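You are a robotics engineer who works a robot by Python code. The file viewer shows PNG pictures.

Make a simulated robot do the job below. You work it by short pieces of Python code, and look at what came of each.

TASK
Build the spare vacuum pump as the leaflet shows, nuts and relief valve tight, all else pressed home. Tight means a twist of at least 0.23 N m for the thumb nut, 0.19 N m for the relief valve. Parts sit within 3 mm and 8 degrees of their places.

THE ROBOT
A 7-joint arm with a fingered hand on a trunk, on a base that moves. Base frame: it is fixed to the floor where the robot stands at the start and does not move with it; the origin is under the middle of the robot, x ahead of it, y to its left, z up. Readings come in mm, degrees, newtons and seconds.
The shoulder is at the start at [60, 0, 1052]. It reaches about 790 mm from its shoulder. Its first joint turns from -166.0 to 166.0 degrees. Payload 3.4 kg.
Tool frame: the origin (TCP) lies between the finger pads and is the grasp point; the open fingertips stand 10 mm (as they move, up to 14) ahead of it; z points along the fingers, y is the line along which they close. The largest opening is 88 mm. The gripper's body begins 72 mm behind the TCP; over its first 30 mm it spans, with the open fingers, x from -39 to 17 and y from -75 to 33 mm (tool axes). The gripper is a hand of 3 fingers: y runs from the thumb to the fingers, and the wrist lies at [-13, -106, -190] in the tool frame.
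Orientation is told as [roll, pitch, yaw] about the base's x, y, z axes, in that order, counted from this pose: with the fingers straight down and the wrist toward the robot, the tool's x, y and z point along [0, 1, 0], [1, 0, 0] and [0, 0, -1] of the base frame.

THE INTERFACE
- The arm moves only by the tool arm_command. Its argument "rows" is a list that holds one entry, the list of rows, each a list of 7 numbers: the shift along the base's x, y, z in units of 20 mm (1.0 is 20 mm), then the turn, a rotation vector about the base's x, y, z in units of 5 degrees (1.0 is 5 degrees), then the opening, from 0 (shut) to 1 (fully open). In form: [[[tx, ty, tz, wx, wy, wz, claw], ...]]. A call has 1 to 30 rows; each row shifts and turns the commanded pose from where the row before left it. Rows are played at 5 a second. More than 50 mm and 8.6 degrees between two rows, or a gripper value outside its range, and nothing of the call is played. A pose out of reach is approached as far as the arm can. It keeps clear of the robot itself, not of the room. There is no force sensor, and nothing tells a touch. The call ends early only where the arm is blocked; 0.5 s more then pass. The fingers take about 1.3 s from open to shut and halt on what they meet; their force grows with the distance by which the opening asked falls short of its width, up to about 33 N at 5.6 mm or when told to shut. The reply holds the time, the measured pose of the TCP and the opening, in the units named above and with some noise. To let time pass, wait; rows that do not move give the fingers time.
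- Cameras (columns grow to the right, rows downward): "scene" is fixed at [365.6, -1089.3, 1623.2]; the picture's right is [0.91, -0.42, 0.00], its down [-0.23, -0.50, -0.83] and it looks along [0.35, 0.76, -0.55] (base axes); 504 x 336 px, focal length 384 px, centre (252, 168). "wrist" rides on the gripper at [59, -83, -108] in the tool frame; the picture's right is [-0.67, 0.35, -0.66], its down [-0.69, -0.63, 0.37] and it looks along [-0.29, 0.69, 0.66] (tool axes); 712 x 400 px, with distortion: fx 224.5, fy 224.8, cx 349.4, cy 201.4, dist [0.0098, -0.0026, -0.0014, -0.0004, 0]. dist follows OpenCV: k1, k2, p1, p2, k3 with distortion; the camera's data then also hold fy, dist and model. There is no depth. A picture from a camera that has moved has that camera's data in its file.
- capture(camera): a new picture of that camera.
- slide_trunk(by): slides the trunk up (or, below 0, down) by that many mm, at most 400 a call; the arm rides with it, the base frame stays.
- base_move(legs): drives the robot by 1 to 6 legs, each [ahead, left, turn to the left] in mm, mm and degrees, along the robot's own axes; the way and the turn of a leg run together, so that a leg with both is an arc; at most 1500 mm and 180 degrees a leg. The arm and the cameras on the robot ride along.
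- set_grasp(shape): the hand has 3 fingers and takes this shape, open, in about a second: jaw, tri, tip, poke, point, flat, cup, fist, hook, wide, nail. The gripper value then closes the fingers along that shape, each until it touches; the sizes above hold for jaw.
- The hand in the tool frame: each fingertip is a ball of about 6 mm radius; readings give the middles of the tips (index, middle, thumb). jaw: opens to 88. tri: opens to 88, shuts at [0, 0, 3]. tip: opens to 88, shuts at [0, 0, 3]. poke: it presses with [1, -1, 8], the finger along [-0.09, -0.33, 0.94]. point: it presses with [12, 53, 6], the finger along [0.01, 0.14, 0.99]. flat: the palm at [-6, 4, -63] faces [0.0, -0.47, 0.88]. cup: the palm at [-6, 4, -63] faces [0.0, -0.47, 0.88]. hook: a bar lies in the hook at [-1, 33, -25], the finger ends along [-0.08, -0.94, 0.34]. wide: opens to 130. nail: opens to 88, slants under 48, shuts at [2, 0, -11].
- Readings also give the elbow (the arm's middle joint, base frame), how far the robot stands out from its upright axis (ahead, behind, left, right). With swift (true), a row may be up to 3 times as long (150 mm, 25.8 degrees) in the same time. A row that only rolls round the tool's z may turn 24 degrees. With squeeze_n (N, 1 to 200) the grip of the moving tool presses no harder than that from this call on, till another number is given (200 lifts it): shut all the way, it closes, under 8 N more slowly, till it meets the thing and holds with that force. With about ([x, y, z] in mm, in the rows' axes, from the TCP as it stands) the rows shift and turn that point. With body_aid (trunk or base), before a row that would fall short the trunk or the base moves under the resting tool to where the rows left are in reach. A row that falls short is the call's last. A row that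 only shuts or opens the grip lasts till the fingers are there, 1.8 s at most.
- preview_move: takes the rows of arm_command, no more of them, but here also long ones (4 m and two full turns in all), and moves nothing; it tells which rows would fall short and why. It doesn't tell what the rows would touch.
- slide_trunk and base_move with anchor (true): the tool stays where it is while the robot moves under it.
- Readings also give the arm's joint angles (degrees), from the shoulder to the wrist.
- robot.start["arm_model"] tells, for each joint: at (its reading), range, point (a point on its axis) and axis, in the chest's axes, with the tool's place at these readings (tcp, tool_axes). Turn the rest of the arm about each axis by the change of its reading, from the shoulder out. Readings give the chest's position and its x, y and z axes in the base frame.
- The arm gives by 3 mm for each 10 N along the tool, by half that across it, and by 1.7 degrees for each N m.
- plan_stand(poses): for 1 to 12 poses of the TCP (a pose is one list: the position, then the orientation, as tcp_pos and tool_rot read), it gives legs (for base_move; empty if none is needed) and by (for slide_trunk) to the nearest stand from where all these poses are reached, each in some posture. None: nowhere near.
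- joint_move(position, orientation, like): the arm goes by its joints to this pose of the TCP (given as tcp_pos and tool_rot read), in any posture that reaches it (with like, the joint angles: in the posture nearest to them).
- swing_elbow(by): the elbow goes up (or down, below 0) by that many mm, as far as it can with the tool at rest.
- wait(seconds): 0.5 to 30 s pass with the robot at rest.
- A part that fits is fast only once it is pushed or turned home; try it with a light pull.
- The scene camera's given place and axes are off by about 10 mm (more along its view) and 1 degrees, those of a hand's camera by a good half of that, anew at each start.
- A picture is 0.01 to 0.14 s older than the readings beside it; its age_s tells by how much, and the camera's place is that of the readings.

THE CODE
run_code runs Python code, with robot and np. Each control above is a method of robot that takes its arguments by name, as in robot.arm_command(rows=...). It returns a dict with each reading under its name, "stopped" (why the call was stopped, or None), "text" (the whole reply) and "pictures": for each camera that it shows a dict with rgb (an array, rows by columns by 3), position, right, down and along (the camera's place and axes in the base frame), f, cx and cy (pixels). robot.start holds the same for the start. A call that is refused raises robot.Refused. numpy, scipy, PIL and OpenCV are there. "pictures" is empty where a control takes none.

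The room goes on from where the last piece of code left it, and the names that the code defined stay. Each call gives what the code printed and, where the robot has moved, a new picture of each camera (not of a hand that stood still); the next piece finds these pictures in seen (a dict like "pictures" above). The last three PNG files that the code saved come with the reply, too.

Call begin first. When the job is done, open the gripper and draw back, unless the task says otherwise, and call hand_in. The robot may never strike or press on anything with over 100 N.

Request:
begin()

```text
The code runs in /workdir/runs/start0.
time: 0.0
tcp_pos: [426.6, 151.5, 1206.1]
tool_rot: [0.0, 0.0, 0.0]
grip_width: 87.6
shape: jaw
fingertips: [[5.6, 49.6, 1.6], [-9.0, 49.4, 2.9], [0.2, -50.8, 1.1]]
joint angles: [-21.7, -8.9, 5.1, 90.0, -16.6, 65.9, 29.3]
elbow: [55.1, -1.9, 1316.3]
trunk travel left (down, up): [-525.0, 65.0]
robot x, y, heading: [-0.8, -1.1, -0.1]
stands out: [491.0, 245.0, 238.0, 236.0]
chest position: [-0.5, 0.4, 1050.6]
chest axes: [[1.0, 0.0, 0.0006], [0.0, 1.0, -0.0007], [-0.0006, 0.0007, 1.0]]
at 0 s; pictures: scene, wrist
```

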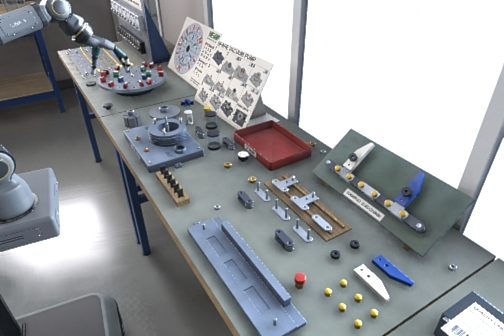

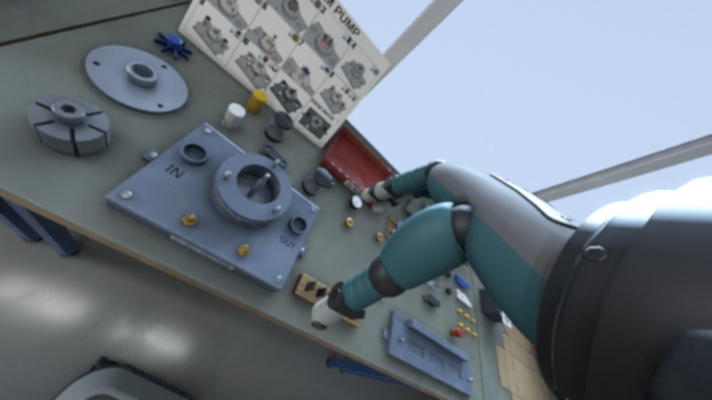

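```python
import numpy as np, cv2, os, json
from PIL import Image
s=robot.start
for k,v in s.items():
    if k!='pictures': print(k,':',v)
for c,p in s['pictures'].items():
    print(c,{k:(v if k!='rgb' else v.shape) for k,v in p.items()})
def save(name,img,scale=1):
    im=Image.fromarray(np.asarray(img).astype(np.uint8))
    if scale!=1: im=im.resize((int(im.width*scale),int(im.height*scale)),Image.LANCZOS)
    im.save(name)
save('a.png',s['pictures']['scene']['rgb'],3)
save('b.png',s['pictures']['wrist']['rgb'],2.2)
print(os.listdir('.'))
```

```text
stopped : None
text : time: 0.0
tcp_pos: [426.6, 151.5, 1206.1]
tool_rot: [0.0, 0.0, 0.0]
grip_width: 87.6
shape: jaw
fingertips: [[5.6, 49.6, 1.6], [-9.0, 49.4, 2.9], [0.2, -50.8, 1.1]]
joint angles: [-21.7, -8.9, 5.1, 90.0, -16.6, 65.9, 29.3]
elbow: [55.1, -1.9, 1316.3]
trunk travel left (down, up): [-525.0, 65.0]
robot x, y, heading: [-0.8, -1.1, -0.1]
stands out: [491.0, 245.0, 238.0, 236.0]
chest position: [-0.5, 0.4, 1050.6]
chest axes: [[1.0, 0.0, 0.0006], [0.0, 1.0, -0.0007], [-0.0006, 0.0007, 1.0]]
time : 0.0
tcp_pos : [426.6, 151.5, 1206.1]
tool_rot : [0.0, 0.0, 0.0]
grip_width : 87.6
shape : jaw
fingertips : [[5.6, 49.6, 1.6], [-9.0, 49.4, 2.9], [0.2, -50.8, 1.1]]
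joint angles : [-21.7, -8.9, 5.1, 90.0, -16.6, 65.9, 29.3]
elbow : [55.1, -1.9, 1316.3]
trunk travel left (down, up) : [-525.0, 65.0]
robot x, y, heading : [-0.8, -1.1, -0.1]
stands out : [491.0, 245.0, 238.0, 236.0]
chest position : [-0.5, 0.4, 1050.6]
chest axes : [[1.0, 0.0, 0.0006], [0.0, 1.0, -0.0007], [-0.0006, 0.0007, 1.0]]
arm_model : {'at': [-21.72, -8.88, 5.14, 90.01, -16.56, 65.94, 29.33], 'range': [[-164.0, 164.0], [-84.0, 118.0], [-147.0, 147.0], [2.0, 147.0], [-164.0, 164.0], [-115.0, 115.0], [-172.0, 172.0]], 'point': [[60.5, -0.6, -153.2], [60.6, -0.7, 0.3], [49.4, -5.3, 77.5], [53.6, -0.5, 262.8], [136.3, 42.0, 311.9], [322.4, 136.5, 344.3], [364.5, 136.5, 288.4]], 'axis': [[-0.0006, 0.0007, -1.0], [-0.3701, 0.929, 0.0009], [-0.1428, -0.0578, 0.9881], [-0.4508, 0.8925, -0.0129], [0.8812, 0.4472, 0.1533], [-0.3914, 0.872, -0.294], [0.6014, 0.0006, -0.799]], 'slides': [False, False, False, False, False, False, False], 'tcp': [428.2, 149.3, 154.5], 'tool_axes': [[0.0, 1.0, 0.0007], [1.0, 0.0, -0.0006], [-0.0006, 0.0007, -1.0]]}
scene {'position': array([  365.6, -1089.3,  1623.2]), 'right': array([ 0.909 , -0.4168,  0.    ]), 'down': array([-0.2308, -0.5033, -0.8328]), 'along': array([ 0.3471,  0.757 , -0.5536]), 'f': 384.1, 'cx': 252.0, 'cy': 168.0, 'age_s': 0.062, 'rgb': (336, 504, 3)}
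wrist {'position': array([ 344.5,  210.8, 1314.6]), 'right': array([ 0.3483, -0.669 ,  0.6565]), 'down': array([-0.6281, -0.6865, -0.3664]), 'along': array([ 0.6958, -0.2847, -0.6593]), 'f': 224.5, 'cx': 349.4, 'cy': 201.4, 'fy': 224.8, 'dist': array([ 0.0098, -0.0026, -0.0014, -0.0004,  0.    ]), 'model': 'radial', 'age_s': 0.039, 'rgb': (400, 712, 3)}
['now.json', '.link', '.new', 'a.png', '.mark', '.shown', 'printed.txt', 'pics', 'b.png']
at 0 s; pictures: a.png, b.png
```

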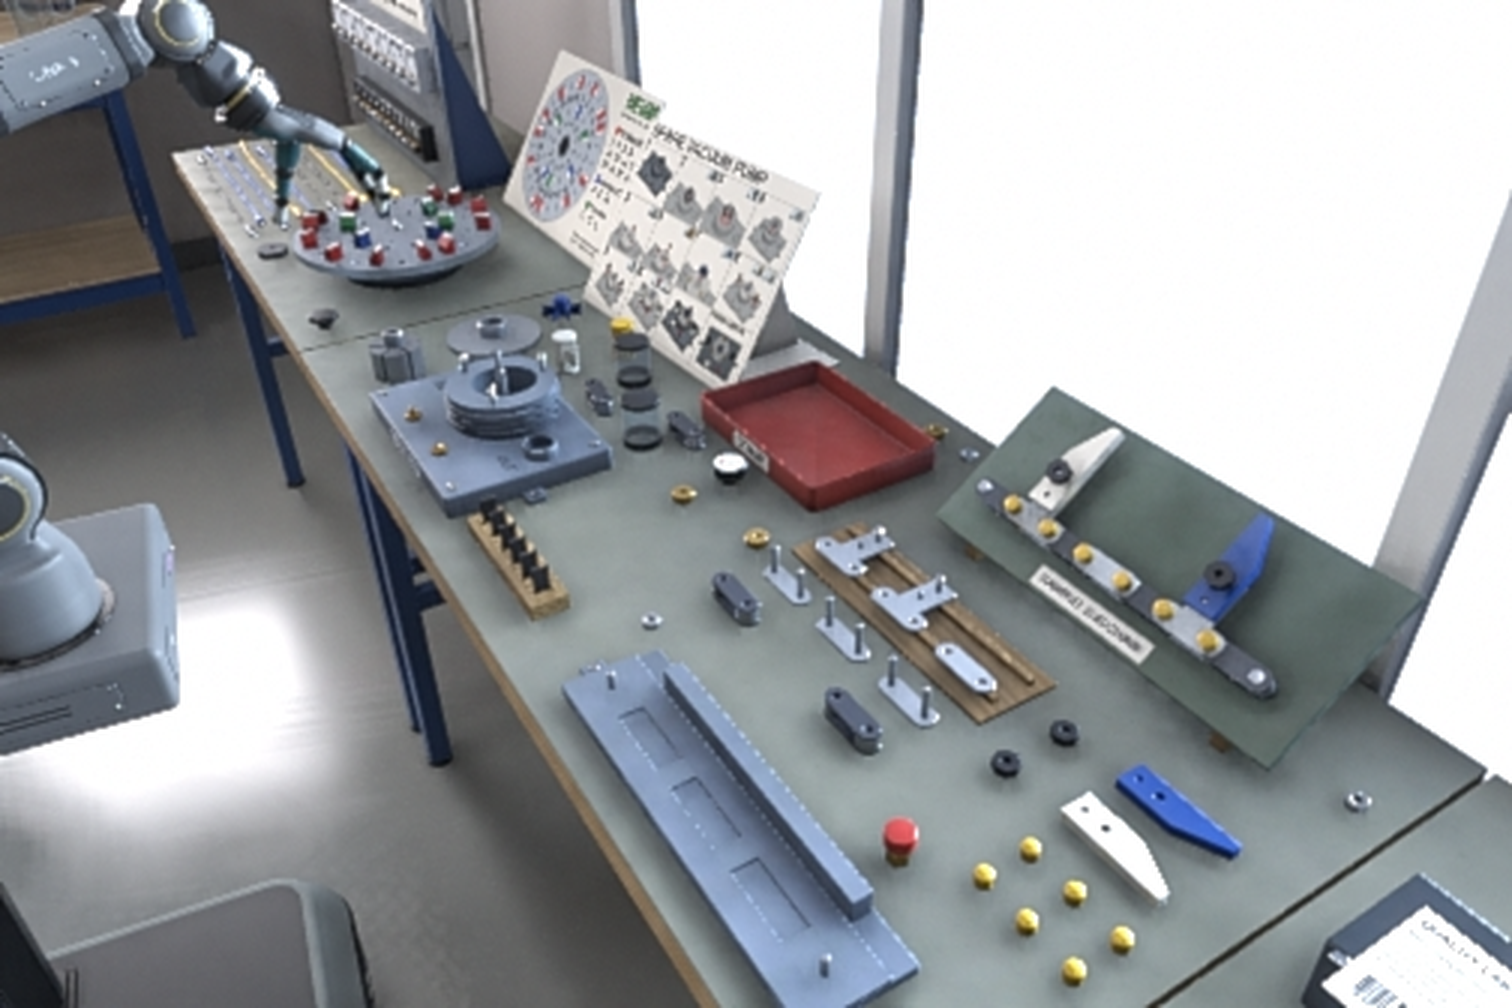

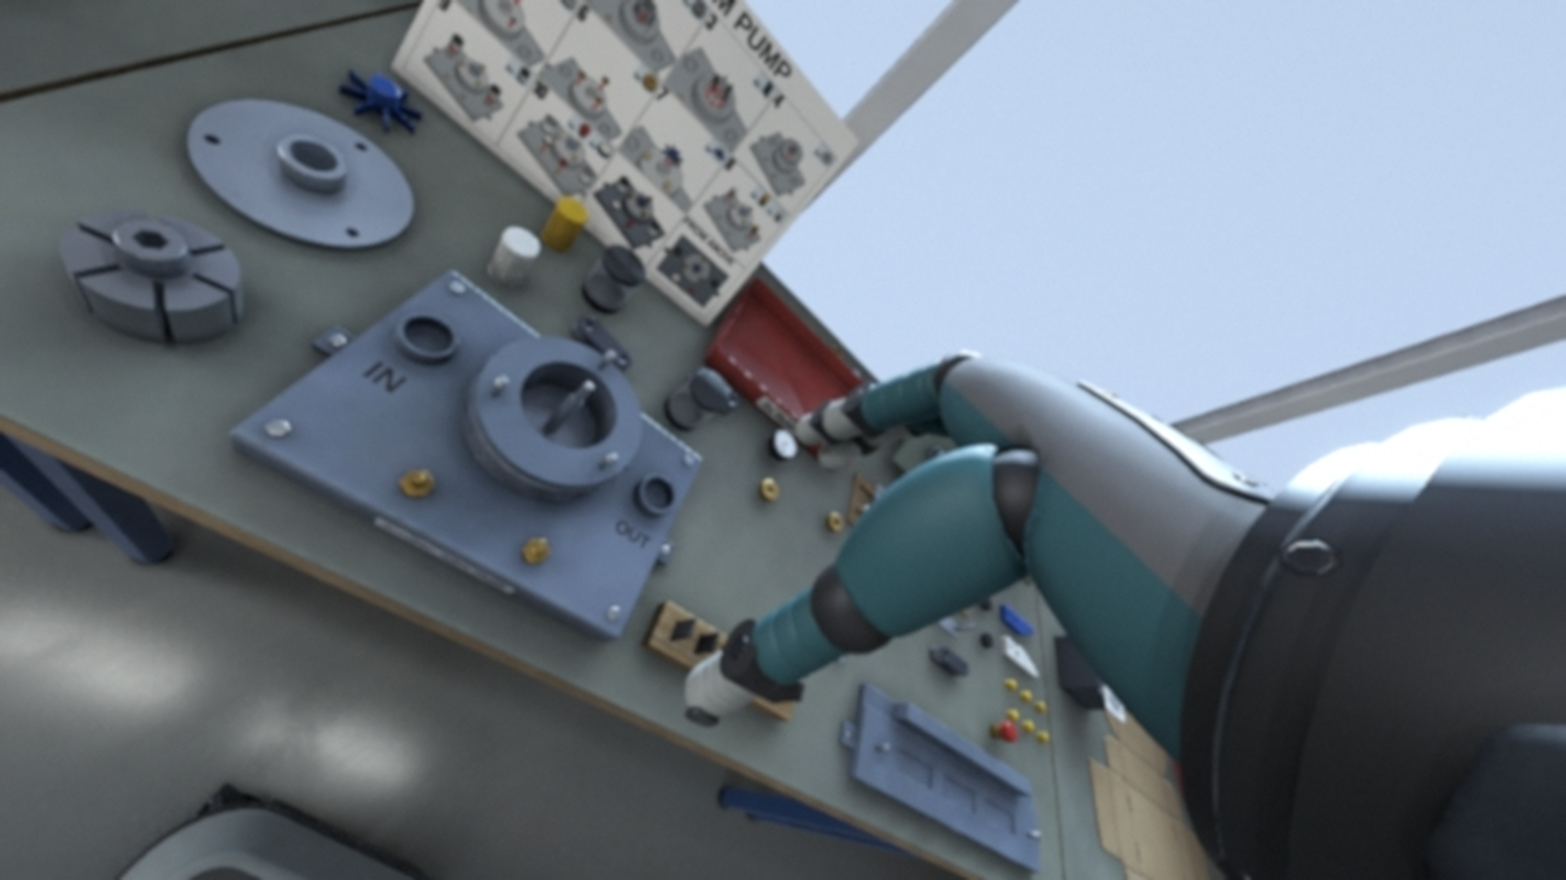

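```python
from scipy.spatial.transform import Rotation as Rot
R0=np.array([[0,1,0],[1,0,0],[0,0,-1.]]).T
def rpy2R(r): return Rot.from_euler('xyz',r,degrees=True).as_matrix()@R0
def R2rpy(R): return Rot.from_matrix(R@R0.T).as_euler('xyz',degrees=True)
def Kd(p):
    K=np.array([[p['f'],0,p['cx']],[0,p.get('fy',p['f']),p['cy']],[0,0,1.]])
    return K,np.array(p.get('dist',np.zeros(5)),float)
def camR(p): return np.array([p['right'],p['down'],p['along']]).T
def ray(p,uv):
    K,d=Kd(p)
    x=cv2.undistortPoints(np.array([[uv]],float),K,d)[0,0]
    v=camR(p)@np.array([x[0],x[1],1]); return np.array(p['position'],float),v/np.linalg.norm(v)
def onz(p,uv,z):
    o,v=ray(p,uv); return o+v*(z-o[2])/v[2]
def proj(p,X):
    X=np.atleast_2d(np.array(X,float)); K,d=Kd(p)
    Xc=(X-p['position'])@camR(p)
    uv=cv2.projectPoints(Xc,np.zeros(3),np.zeros(3),K,d)[0][:,0]
    return uv if len(uv)>1 else uv[0]
def tri(obs):
    A=np.zeros((3,3));b=np.zeros(3);rs=[]
    for p,uv in obs:
        o,v=ray(p,uv);M=np.eye(3)-np.outer(v,v);A+=M;b+=M@o;rs.append((o,M))
    X=np.linalg.solve(A,b)
    return X,[round(float(np.linalg.norm(M@(X-o))),1) for o,M in rs]
np.set_printoptions(precision=2,suppress=True,linewidth=160)
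S0=s['pictures']['scene'];W0=s['pictures']['wrist']
for n,a,b in [('shaft',(499,355),(590,386)),('gauge',(730,462),(784,443)),('nut',(683,492),(768,488)),('nut2',(756,537),(836,521)),('leafBR',(722,390),(706,324)),('leafTR',(820,192),(858,137)),('leafBL',(583,287),(392,65)),('basecorner',(446,502),(614,636)),('rotor',(393,333),(150,238)),('red',(900,830),(1008,731)),('brass',(413,411),(421,479))]:
    print(n,tri([(S0,np.array(a)/3),(W0,np.array(b)/2.2)]))
print([m for m in dir(robot) if not m.startswith('_')])
```

```text
shaft (array([609.54, 226.39, 976.3 ]), [8.6, 8.6])
gauge (array([828.17,   5.33, 887.3 ]), [7.5, 7.5])
nut (array([760.03, -10.73, 872.98]), [6.8, 6.8])
nut2 (array([ 802.48, -130.32,  874.26]), [4.2, 4.2])
leafBR (array([895.24, 188.92, 878.86]), [10.5, 10.5])
leafTR (array([1058.53,  222.62, 1123.07]), [5.3, 5.3])
leafBL (array([822.75, 593.72, 877.21]), [18.6, 18.6])
basecorner (array([496.12,  65.35, 888.15]), [6.5, 6.5])
rotor (array([508.15, 455.  , 928.58]), [10.9, 10.9])
red (array([ 731.56, -566.16,  887.59]), [2.3, 2.3])
brass (array([497.15, 259.27, 908.35]), [8.3, 8.3])
['Refused', 'start']
at 0 s; pictures: none, as the robot has not moved
```

```python
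import pickle,time
st={'last':s}
def upd(r):
    if r.get('tcp_pos') is not None: st['last']=r
    return r
def pose():
    r=st['last']; return np.array(r['tcp_pos'],float),rpy2R(r['tool_rot'])
P,R=pose()
Rtc0=R.T@camR(W0); ttc0=R.T@(W0['position']-P)
print(Rtc0,ttc0)
st['g']=1.0
def mkrows(dp,dR,g,step=30,astep=7,n=None):
    rv=Rot.from_matrix(dR).as_rotvec(degrees=True)
    if n is None: n=int(max(1,np.ceil(np.linalg.norm(dp)/step),np.ceil(np.linalg.norm(rv)/astep)))
    return [[*(np.array(dp)/n/20),*(rv/n/5),g] for _ in range(n)]
def play(rows,**kw):
    r=None
    for i in range(0,len(rows),30):
        r=upd(robot.arm_command(rows=[[[float(x) for x in row] for row in rows[i:i+30]]],**kw))
        if r['stopped']:
            print('STOPPED',r['stopped']);break
    return r
def show(r=None):
    r=r or st['last']
    print('t',r['time'],'tcp',r['tcp_pos'],'rot',r['tool_rot'],'w',r['grip_width'],'j',r['joint angles'],'stop',r['stopped'])
def goto(p=None,R=None,g=None,step=30,astep=7,**kw):
    P0,Rc=pose()
    if p is None:p=P0
    if R is None:R=Rc
    R=np.array(R,float)
    if R.shape==(3,):R=rpy2R(R)
    if g is not None: st['g']=g
    return play(mkrows(np.array(p,float)-P0,R@Rc.T,st['g'],step,astep),**kw)
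def prev(p,R):
    P0,Rc=pose();R=np.array(R,float)
    if R.shape==(3,):R=rpy2R(R)
    r=robot.preview_move(rows=[[[float(x) for x in row] for row in mkrows(np.array(p,float)-P0,R@Rc.T,st['g'],40,8)]])
    return r['text']
print(prev([680,330,1150],[0,-15,0]))
print(prev([720,330,1100],[0,-20,0]))
r=robot.capture(camera='wrist');print(r.keys());print(r['text'])
```

```text
[[-0.67 -0.69 -0.28]
 [ 0.35 -0.63  0.7 ]
 [-0.66  0.37  0.66]] [  59.3  -82.1 -108.5]
would fall short: row 7, 8 (row 7: the arm is stretched; short by 29.0 mm and 1.0 degrees; no clear posture reaches the last pose from here; it does with the base 71.0 mm ahead and 71.0 to the left; it does with the tool turned by [20.0, -21.0, 5.0] degrees about the base axes; with body_aid the robot looks for a place from which the rows are in reach)
fingertips at the last pose, as now bent (base frame): [[729.0, 334.0, 1161.0], [730.0, 320.0, 1160.0], [633.0, 329.0, 1136.0]]
would fall short: row 8, 9 (row 8: the arm is stretched; short by 28.0 mm and 2.0 degrees; no clear posture reaches the last pose from here; it does with the base 71.0 mm ahead and 71.0 to the left; with body_aid the robot looks for a place from which the rows are in reach)
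fingertips at the last pose, as now bent (base frame): [[768.0, 333.0, 1115.0], [769.0, 319.0, 1114.0], [674.0, 328.0, 1082.0]]
dict_keys(['stopped', 'text', 'taken', 'pictures'])
taken
at 0 s; pictures: scene, wrist
```

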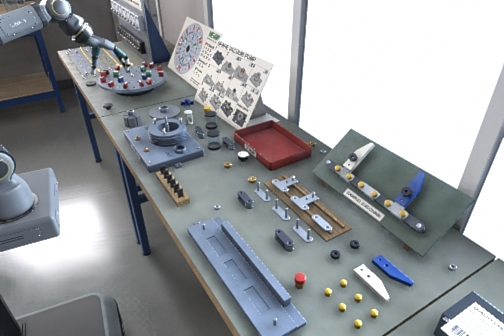

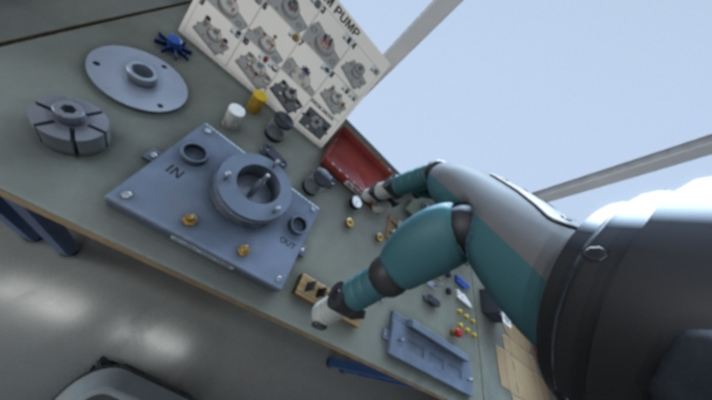

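```python
for uv in [(305,355),(470,600),(620,860),(700,990),(175,155)]:
    print('edge',onz(S0,np.array(uv)/3,868))
for uv in [(440,762),(415,730),(295,485)]: print('leg',onz(S0,np.array(uv)/3,0))
for uv in [(150,505),(178,665)]: print('base',onz(S0,np.array(uv)/3,300),onz(S0,np.array(uv)/3,200))
for uv in [(310,885),(350,920)]: print('obj',onz(S0,np.array(uv)/3,300),onz(S0,np.array(uv)/3,500))
for uv in [(20,430),(400,590),(700,735),(900,835)]: print('edgeW',onz(W0,np.array(uv)/2.2,868))
print(robot.plan_stand(poses=[[600,230,950,0,0,0],[510,455,900,0,0,0],[830,0,900,0,0,0],[820,480,900,0,0,0],[520,-50,900,0,0,0],[780,350,1100,0,-20,0]])['text'])
```

```text
edge [401.45 579.26 868.  ]
edge [489.56 -97.06 868.  ]
edge [ 522.54 -483.29  868.  ]
edge [ 537.18 -617.76  868.  ]
edge [ 262.05 1716.29  868.  ]
leg [466.81 574.58   0.  ]
leg [439.94 680.37   0.  ]
leg [ 327.24 1713.05    0.  ]
base [  52.54 1239.9   300.  ] [  28.88 1415.92  200.  ]
base [ 86.91 679.84 300.  ] [ 65.85 813.54 200.  ]
obj [236.24 110.91 300.  ] [255.79 -70.5  500.  ]
obj [278.09  29.28 300.  ] [ 291.31 -139.79  500.  ]
edgeW [395.82 411.36 868.  ]
edgeW [433.77 213.83 868.  ]
edgeW [472.54 -64.99 868.  ]
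edgeW [ 512.45 -368.52  868.  ]
legs: [[375.0, 150.0, 0.0]]
by: -200.0
at 0 s; pictures: scene, wrist
```

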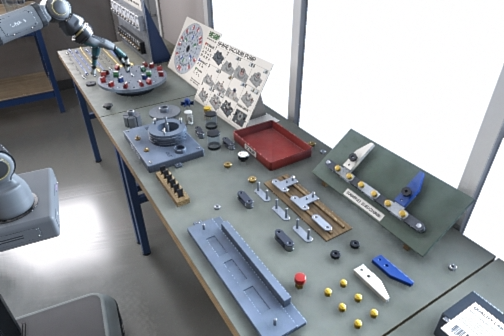

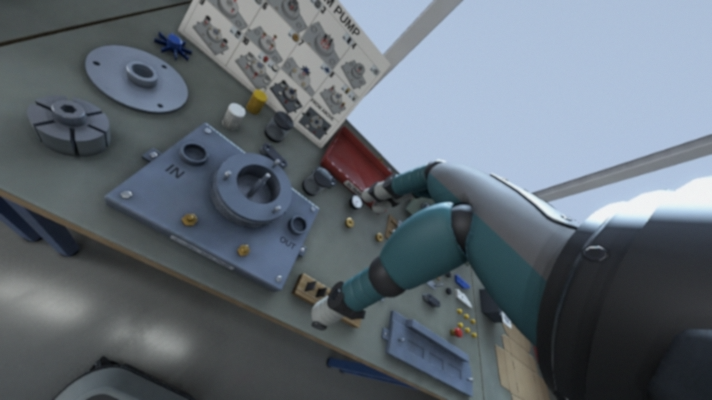

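```python
for uv in [(150,505),(178,665),(178,700)]: print('plat',onz(S0,np.array(uv)/3,870),onz(S0,np.array(uv)/3,820))
r=upd(robot.base_move(legs=[[120,160,8]]));print(r['text'])
```

```text
plat [187.4  236.54 870.  ] [175.57 324.55 820.  ]
plat [206.96 -82.26 870.  ] [196.43 -15.41 820.  ]
plat [ 205.14 -135.46  870.  ] [194.49 -72.14 820.  ]
time: 1.9
tcp_pos: [510.4, 374.5, 1205.7]
tool_rot: [-0.2, -0.1, 7.9]
grip_width: 87.7
shape: jaw
fingertips: [[5.6, 49.6, 1.6], [-9.0, 49.4, 2.9], [0.2, -50.8, 1.1]]
joint angles: [-21.7, -8.9, 5.2, 90.1, -16.6, 65.9, 29.4]
elbow: [157.6, 176.0, 1315.0]
trunk travel left (down, up): [-525.0, 65.0]
robot x, y, heading: [108.7, 165.6, 7.9]
stands out: [491.0, 269.0, 273.0, 265.0]
chest position: [107.2, 167.4, 1051.5]
chest axes: [[0.9904, 0.138, 0.0005], [-0.138, 0.9904, -0.0009], [-0.0006, 0.0008, 1.0]]
at 2 s; pictures: scene, wrist
```

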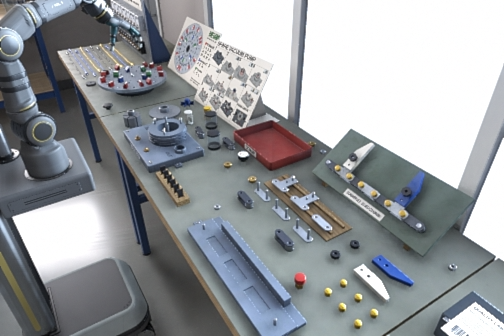

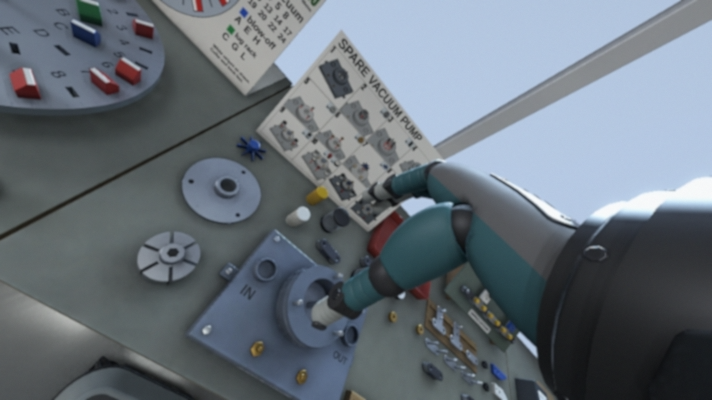

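```python
def cap(c='wrist'):
    return robot.capture(camera=c)['pictures'][c]
W1=cap()
views=[W0,W1]
BL=tri([(W0,np.array((392,65))/2.2),(W1,(257,131))]);BR=tri([(W0,np.array((706,324))/2.2),(W1,(368,231))]);TL=tri([(S0,np.array((652,115))/3),(W1,(342,31))])
print(BL,BR,TL)
print(tri([(W0,np.array((150,238))/2.2),(W1,(173,252))]),tri([(W0,np.array((313,156))/2.2),(W1,(228,186))]))
for p,R in [([740,330,1130],[0,-10,8]),([760,330,1100],[0,-15,8]),([780,300,1060],[0,-15,8])]:
    print(prev(p,R))
    RR=rpy2R(R);pp=dict(W1);pp['position']=p+RR@ttc0;C=RR@Rtc0;pp['right'],pp['down'],pp['along']=C.T
    print(pp['position'],proj(pp,[BL[0],BR[0],TL[0],TL[0]+BR[0]-BL[0]]))
```

```text
(array([812.11, 590.32, 863.55]), [1.1, 1.1]) (array([902.93, 186.38, 859.93]), [0.5, 0.5]) (array([ 973.32,  628.05, 1125.23]), [13.0, 13.0])
(array([503.78, 460.74, 912.74]), [1.1, 1.1]) (array([649.94, 508.  , 881.33]), [0.5, 0.5])
every row is in reach
fingertips at the last pose, as now bent (base frame): [[788.0, 341.0, 1137.0], [791.0, 328.0, 1136.0], [692.0, 323.0, 1121.0]]
[ 633.02  374.85 1222.6 ] [[ 99.64 144.07]
 [323.71 296.97]
 [256.   -33.52]
 [432.39 183.79]]
every row is in reach
fingertips at the last pose, as now bent (base frame): [[807.0, 341.0, 1111.0], [810.0, 328.0, 1110.0], [713.0, 323.0, 1087.0]]
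[ 645.41  373.78 1183.55] [[ 59.45 142.4 ]
 [322.58 313.88]
 [248.67 -46.91]
 [434.62 186.4 ]]
every row is in reach
fingertips at the last pose, as now bent (base frame): [[827.0, 312.0, 1071.0], [830.0, 298.0, 1070.0], [733.0, 293.0, 1047.0]]
[ 665.41  343.78 1143.55] [[   9.55   94.26]
 [ 322.45  304.82]
 [ 235.26 -125.78]
 [ 446.62  163.93]]
at 2 s; pictures: scene, wrist
```

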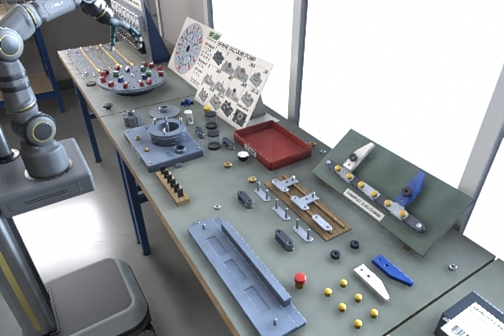

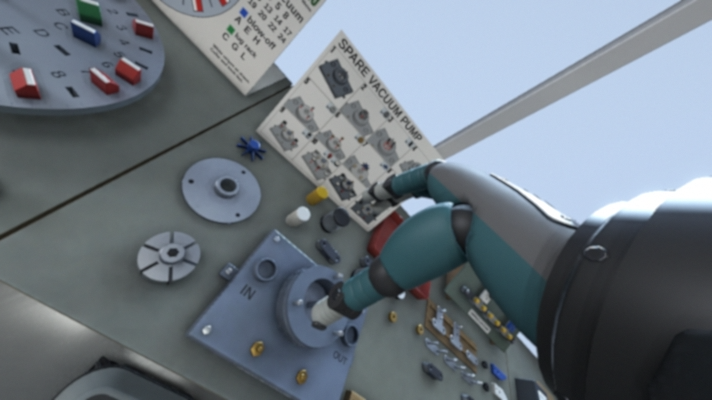

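```python
LBL=BL[0];LBR=BR[0];ex=(LBR-LBL);LW=np.linalg.norm(ex);ex/=LW
up=TL[0]-LBL;up-=ex*(up@ex);LH=np.linalg.norm(up);up/=LH;nL=np.cross(ex,up);print(LW,LH,ex,up,nL)
def look(T,d,dist,uv=(200,150),Rref=None):
    # tool pose that shows T at pixel uv, seen along d, nearest to Rref
    Rref=rpy2R([0,0,8]) if Rref is None else Rref
    v=np.array([(uv[0]-349.4)/224.5,(uv[1]-201.4)/224.8,1]);v/=np.linalg.norm(v)
    d=np.array(d,float);d/=np.linalg.norm(d)
    vw=Rref@Rtc0@v
    ax=np.cross(vw,d);a=np.arctan2(np.linalg.norm(ax),vw@d)
    R=Rot.from_rotvec(ax/np.linalg.norm(ax)*a).as_matrix()@Rref
    return np.array(T)-d*dist-R@ttc0,R
box=np.array([[x,y,z] for x in(-24,20) for y in(-57,62) for z in(-109,9)])
for a,b in [(0.5,0.5),(0.28,0.65),(0.72,0.65),(0.28,0.25),(0.72,0.25)]:
    T=LBL+ex*LW*a+up*LH*b
    p,R=look(T,-nL+np.array([0,0,-0.15]),270 if a==0.5 else 190,(210,170))
    H=p+box@R.T
    print(p,R2rpy(R),'clear',((H-LBL)@nL).min(),H[:,2].min());print(prev(p,R)[:200])
```

```text
414.03797003994947 309.6394952634151 [ 0.22 -0.98 -0.01] [0.52 0.11 0.85] [-0.82 -0.19  0.53]
[ 850.96  297.47 1094.1 ] [ -2.5  -21.46   1.59] clear 100.04888045195848 1064.061431054624
every row is in reach
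fingertips at the last pose, as now bent (base frame): [[898.0, 304.0, 1110.0], [899.0, 290.0, 1110.0], [805.0, 296.0, 1075.0]]
[ 915.85  405.42 1083.78] [ -2.5  -21.46   1.59] clear 20.594093925917985 1053.7452351330141
would fall short: row 9, 10, 11 (row 9: the arm is stretched; short by 33.0 mm and 2.0 degrees; no clear posture reaches the last pose from here; it does with the base 200.0 mm ahead and 0.0 to the le
[ 955.81  227.69 1082.19] [ -2.5  -21.46   1.59] clear 20.59409392591794 1052.1536218383428
would fall short: row 11, 12, 13 (row 11: the arm is stretched; short by 39.0 mm and 2.0 degrees; no clear posture reaches the last pose from here; it does with the base 200.0 mm ahead and 0.0 to the 
[851.04 391.79 979.12] [ -2.5  -21.46   1.59] clear 20.594093925918 949.0836899010226
every row is in reach
fingertips at the last pose, as now bent (base frame): [[898.0, 398.0, 995.0], [899.0, 384.0, 995.0], [805.0, 391.0, 960.0]]
[891.   214.06 977.53] [ -2.5  -21.46   1.59] clear 20.59409392591802 947.4920766063512
every row is in reach
fingertips at the last pose, as now bent (base frame): [[937.0, 220.0, 994.0], [939.0, 206.0, 994.0], [845.0, 212.0, 959.0]]
at 2 s; pictures: scene, wrist
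```

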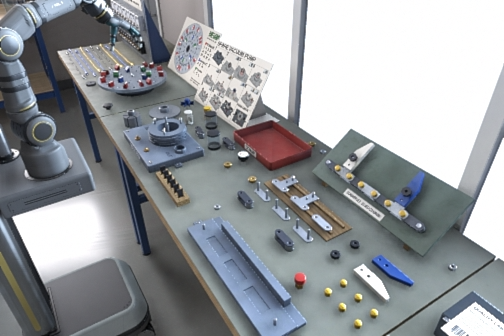

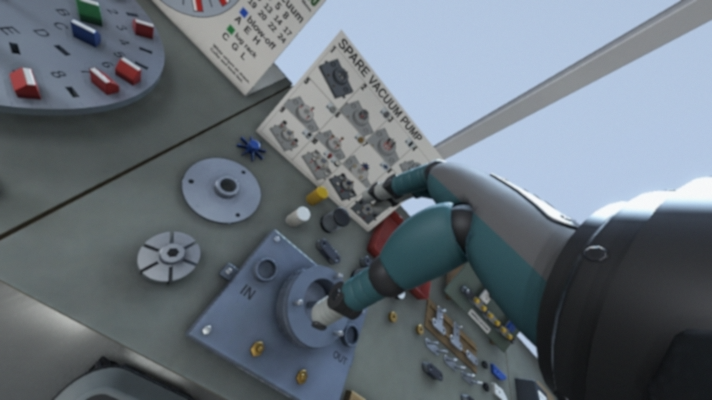

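```python
def rect(p,O,ax,ay,W,H,sc,interp=cv2.INTER_CUBIC):
    # picture of plane: O top-left, ax right, ay down, size W x H mm, sc px/mm
    u,v=np.meshgrid(np.arange(int(W*sc))/sc,np.arange(int(H*sc))/sc)
    X=np.array(O,float)+u[...,None]*np.array(ax)+v[...,None]*np.array(ay)
    Xc=(X-p['position'])@camR(p);K,d=Kd(p)
    x=Xc[...,0]/Xc[...,2];y=Xc[...,1]/Xc[...,2];r2=x*x+y*y
    k=1+d[0]*r2+d[1]*r2*r2
    xd=x*k+2*d[2]*x*y+d[3]*(r2+2*x*x);yd=y*k+d[2]*(r2+2*y*y)+2*d[3]*x*y
    mx=(K[0,0]*xd+K[0,2]).astype(np.float32);my=(K[1,1]*yd+K[1,2]).astype(np.float32)
    mx[Xc[...,2]<=0]=-10
    return cv2.remap(np.ascontiguousarray(p['rgb']),mx,my,interp)
def capn(n=4):
    ps=[cap() for _ in range(n)]
    p=dict(ps[-1]);p['rgb']=np.mean([q['rgb'].astype(np.float32) for q in ps],0).round().astype(np.uint8)
    for k in('position','right','down','along'):p[k]=np.mean([q[k] for q in ps],0)
    return p
T=LBL+ex*LW*.5+up*LH*.5
p,R=look(T,-nL+np.array([0,0,-0.15]),260,(210,170))
show(goto(p,R))
W2=capn();views.append(W2)
save('a.png',rect(W2,LBL+up*(LH+10)-ex*10,ex,-up,LW+20,LH+20,3.5))
```

```text
t 5.4 tcp [859.7, 299.5, 1087.7] rot [-2.3, -21.2, 1.8] w 87.7 j [-5.2, 52.4, -2.3, 35.9, -16.2, 35.4, 18.9] stop None
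at 5 s; pictures: scene, wrist, a.png
```

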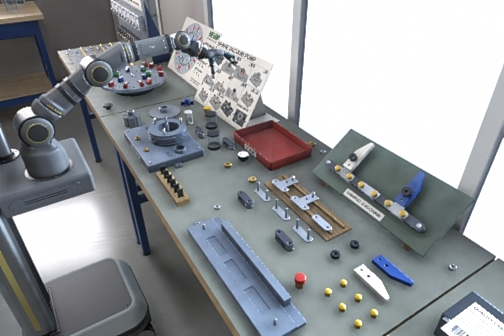

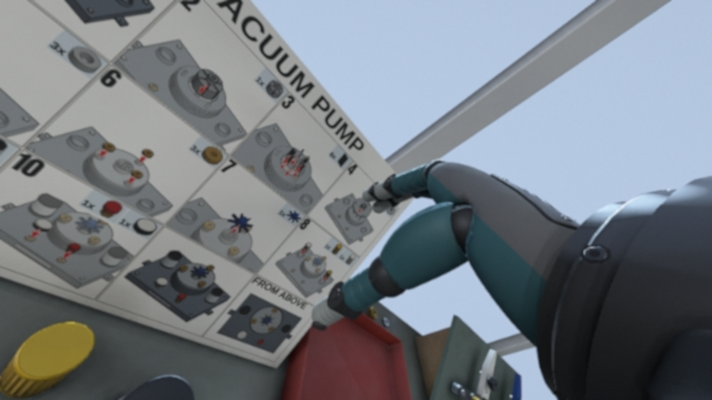

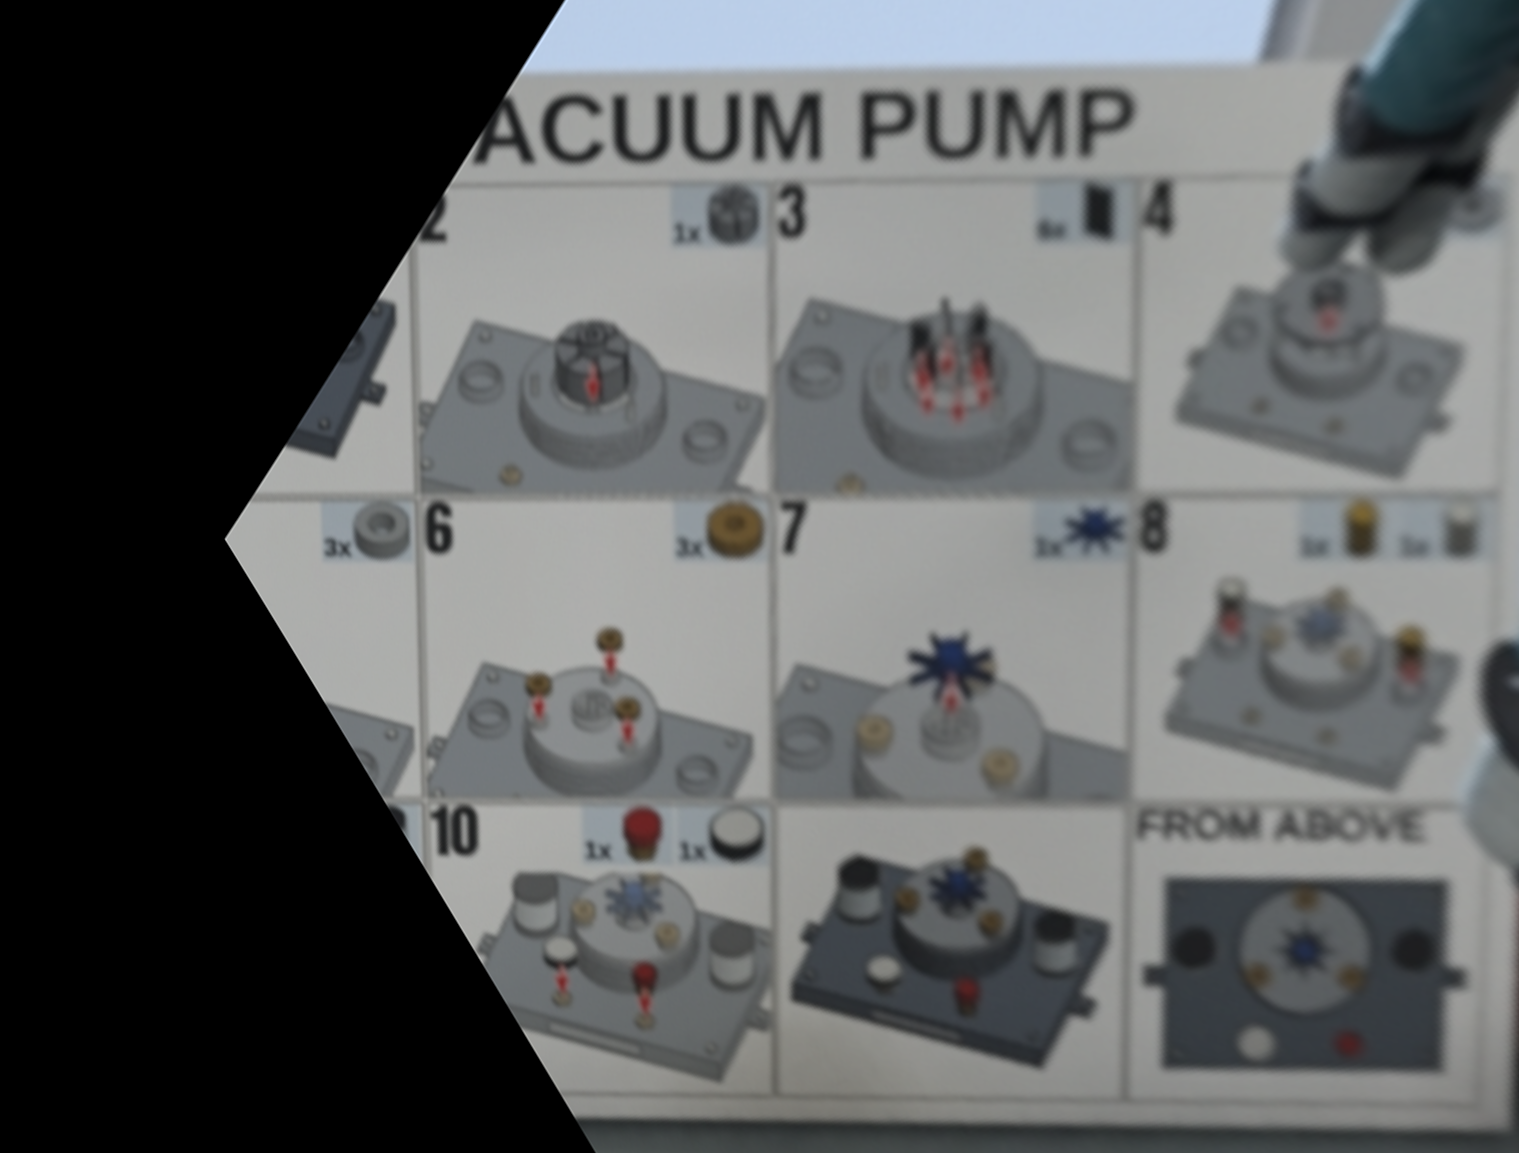

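```python
T=LBL+ex*LW*.15+up*LH*.45
p,R=look(T,-nL+np.array([0,0,-0.15]),250,(220,190));print(p)
show(goto(p,R))
W3=capn();views.append(W3)
save('a.png',rect(W3,LBL+up*(LH+10)-ex*10,ex,-up,LW*.6,LH+20,3.5))
T=LBL+ex*LW*.85+up*LH*.55
p,R=look(T,-nL+np.array([0,0,-0.25]),230,(200,170));print(p,prev(p,R))
show(goto(p,R))
W4=capn();views.append(W4)
save('b.png',rect(W4,LBL+up*(LH-20)+ex*LW*.45,ex,-up,LW*.58,LH-10,4.5))
```

```text
[ 831.93  451.2  1071.14]
t 7.2 tcp [832.2, 451.8, 1070.7] rot [-0.3, -23.5, 4.2] w 87.7 j [-21.1, 62.6, -9.2, 22.4, -21.2, 40.4, 34.0] stop None
[ 927.14  163.31 1089.42] would fall short: row 4, 5, 6, 7, 8 (row 4: the arm is stretched; short by 29.0 mm and 1.0 degrees; no clear posture reaches the last pose from here; it does with the base 100.0 mm ahead and 0.0 to the left; with body_aid the robot looks for a place from which the rows are in reach)
fingertips at the last pose, as now bent (base frame): [[974.0, 168.0, 1103.0], [975.0, 154.0, 1103.0], [880.0, 161.0, 1072.0]]
t 8.7 tcp [867.2, 335.1, 1076.8] rot [-1.7, -22.0, 3.3] w 87.7 j [-7.1, 68.8, 0.9, 8.5, -16.9, 45.7, 16.6] stop None
at 9 s; pictures: scene, wrist, a.png, b.png
```

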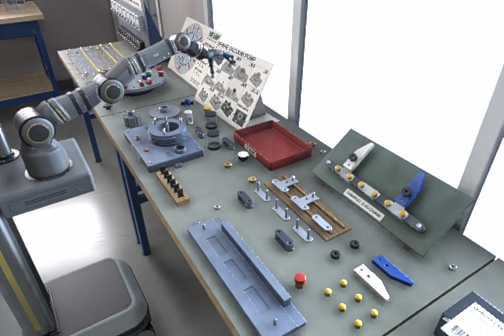

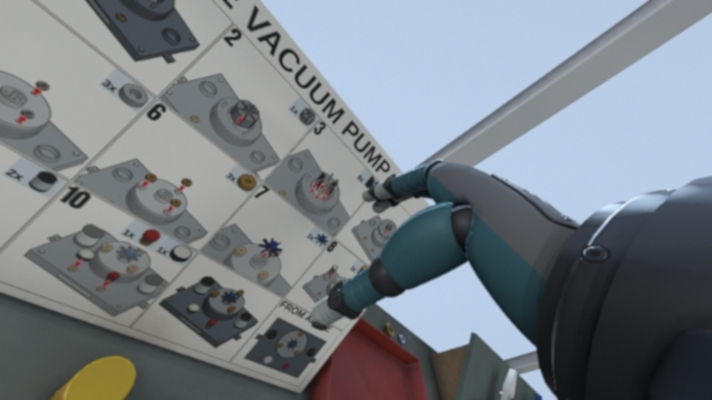

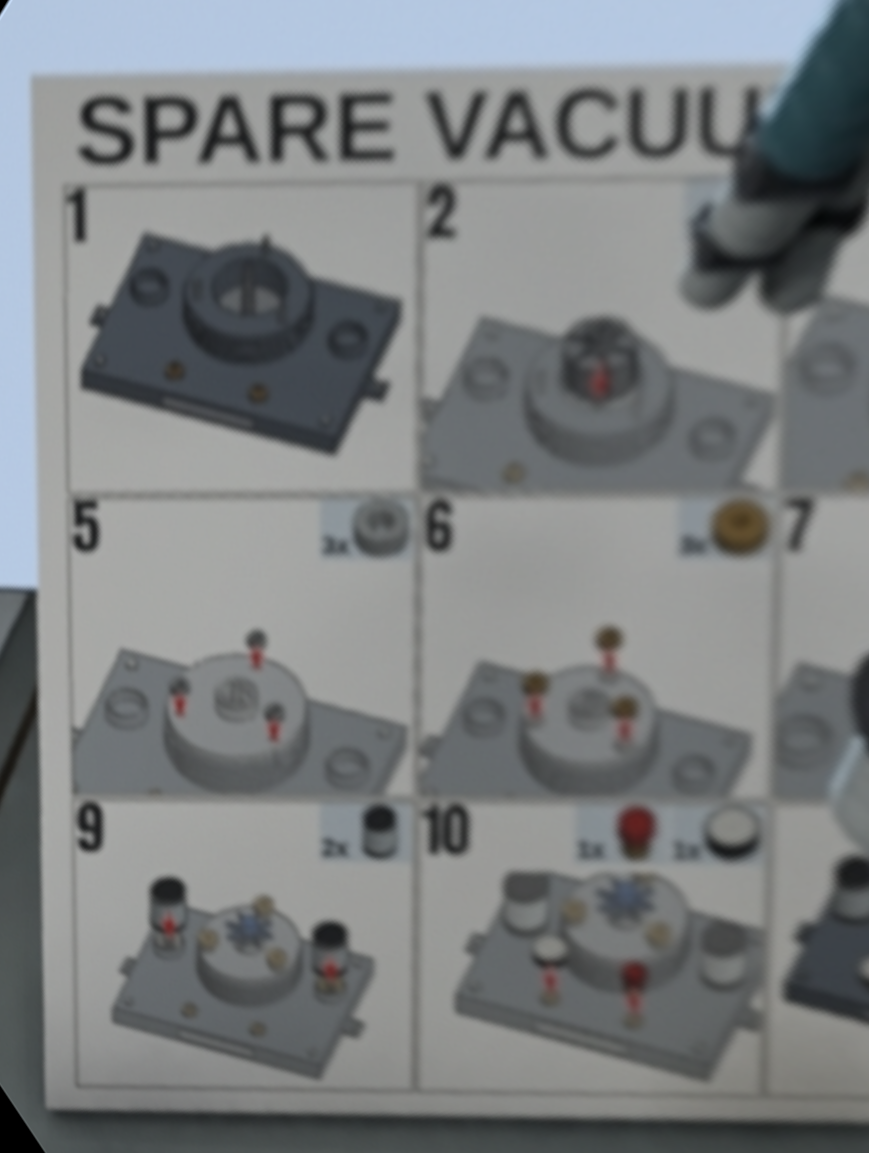

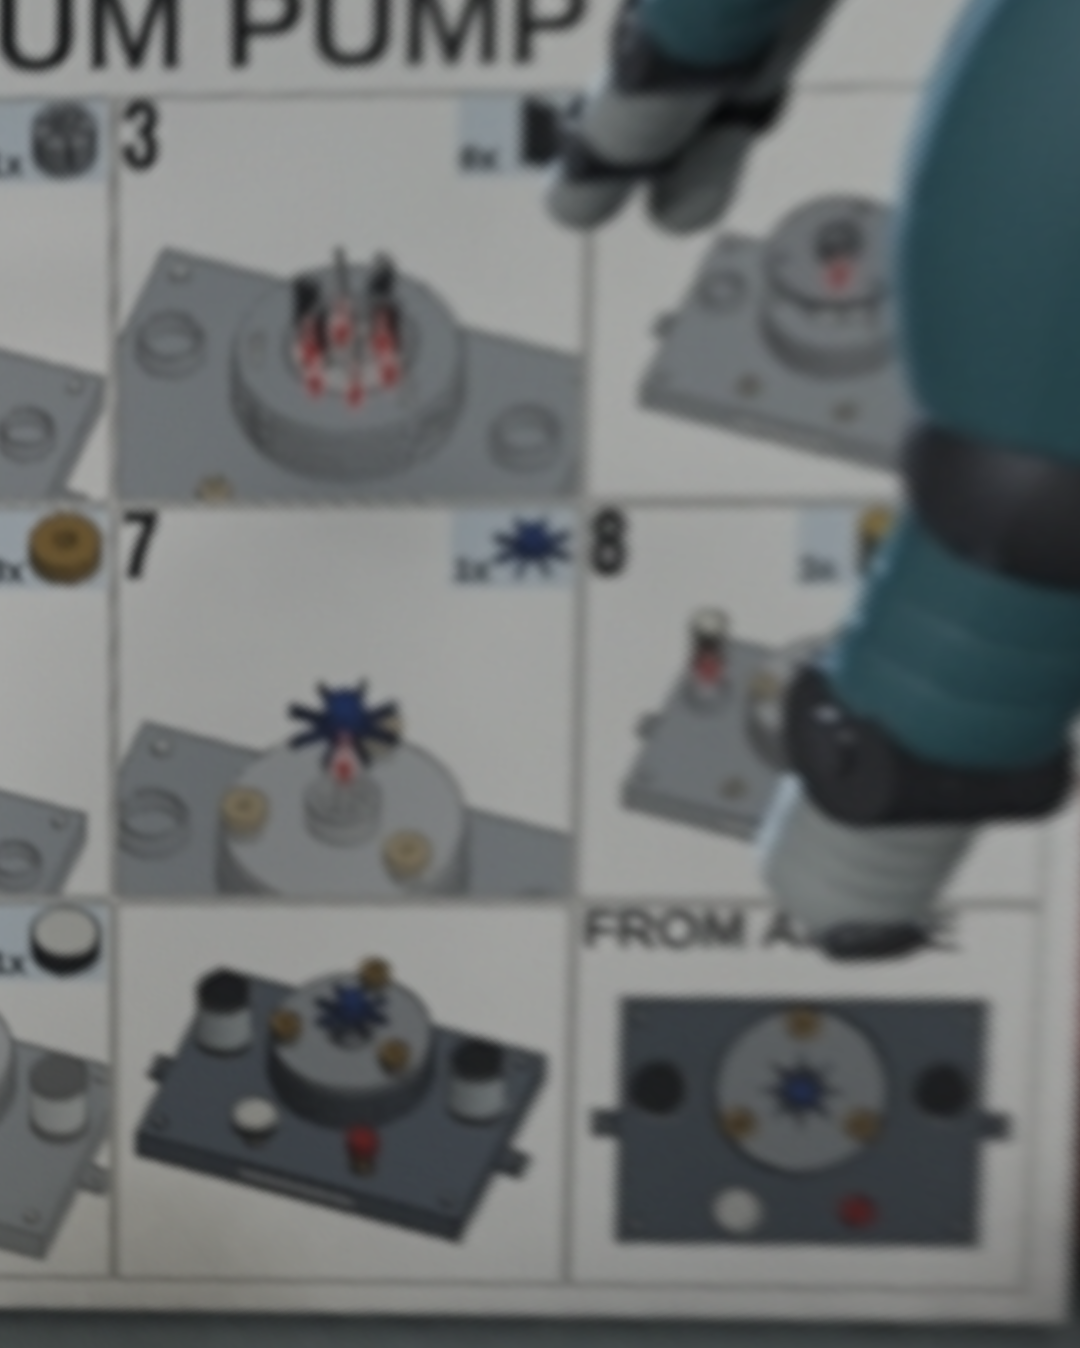

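```python
V={}
def snap(name,n=3):
    p=capn(n);P,R=pose();p['P']=P;p['R']=R;V[name]=p;return p
show(goto([720,330,1100],[0,0,8]))
show(goto([700,400,1040],[0,0,8]));snap('s1')
show(goto([560,400,1040],[0,0,8]));snap('s2')
show(goto([620,200,1040],[0,0,8]));snap('s3')
for i,k in enumerate(['s1','s2','s3']): save('abc'[i]+'.png',V[k]['rgb'],2)
```

```text
t 10.5 tcp [720.9, 329.6, 1101.8] rot [-0.2, 0.0, 8.1] w 87.6 j [-4.6, 29.2, 5.5, 62.1, -10.0, 52.4, 11.9] stop None
t 11.8 tcp [700.3, 399.9, 1039.4] rot [0.3, 0.2, 7.9] w 87.6 j [-14.6, 30.7, 3.1, 71.1, -16.3, 43.8, 25.2] stop None
t 13.9 tcp [557.1, 400.1, 1040.6] rot [0.1, -0.1, 7.9] w 87.6 j [-24.5, 2.7, 2.2, 108.6, -26.3, 37.7, 43.2] stop None
t 15.9 tcp [622.0, 200.8, 1040.1] rot [0.0, 0.0, 8.0] w 87.6 j [-4.7, 3.5, -13.2, 108.0, 10.9, 32.3, -15.7] stop None
at 16 s; pictures: scene, wrist, a.png, b.png, c.png
```

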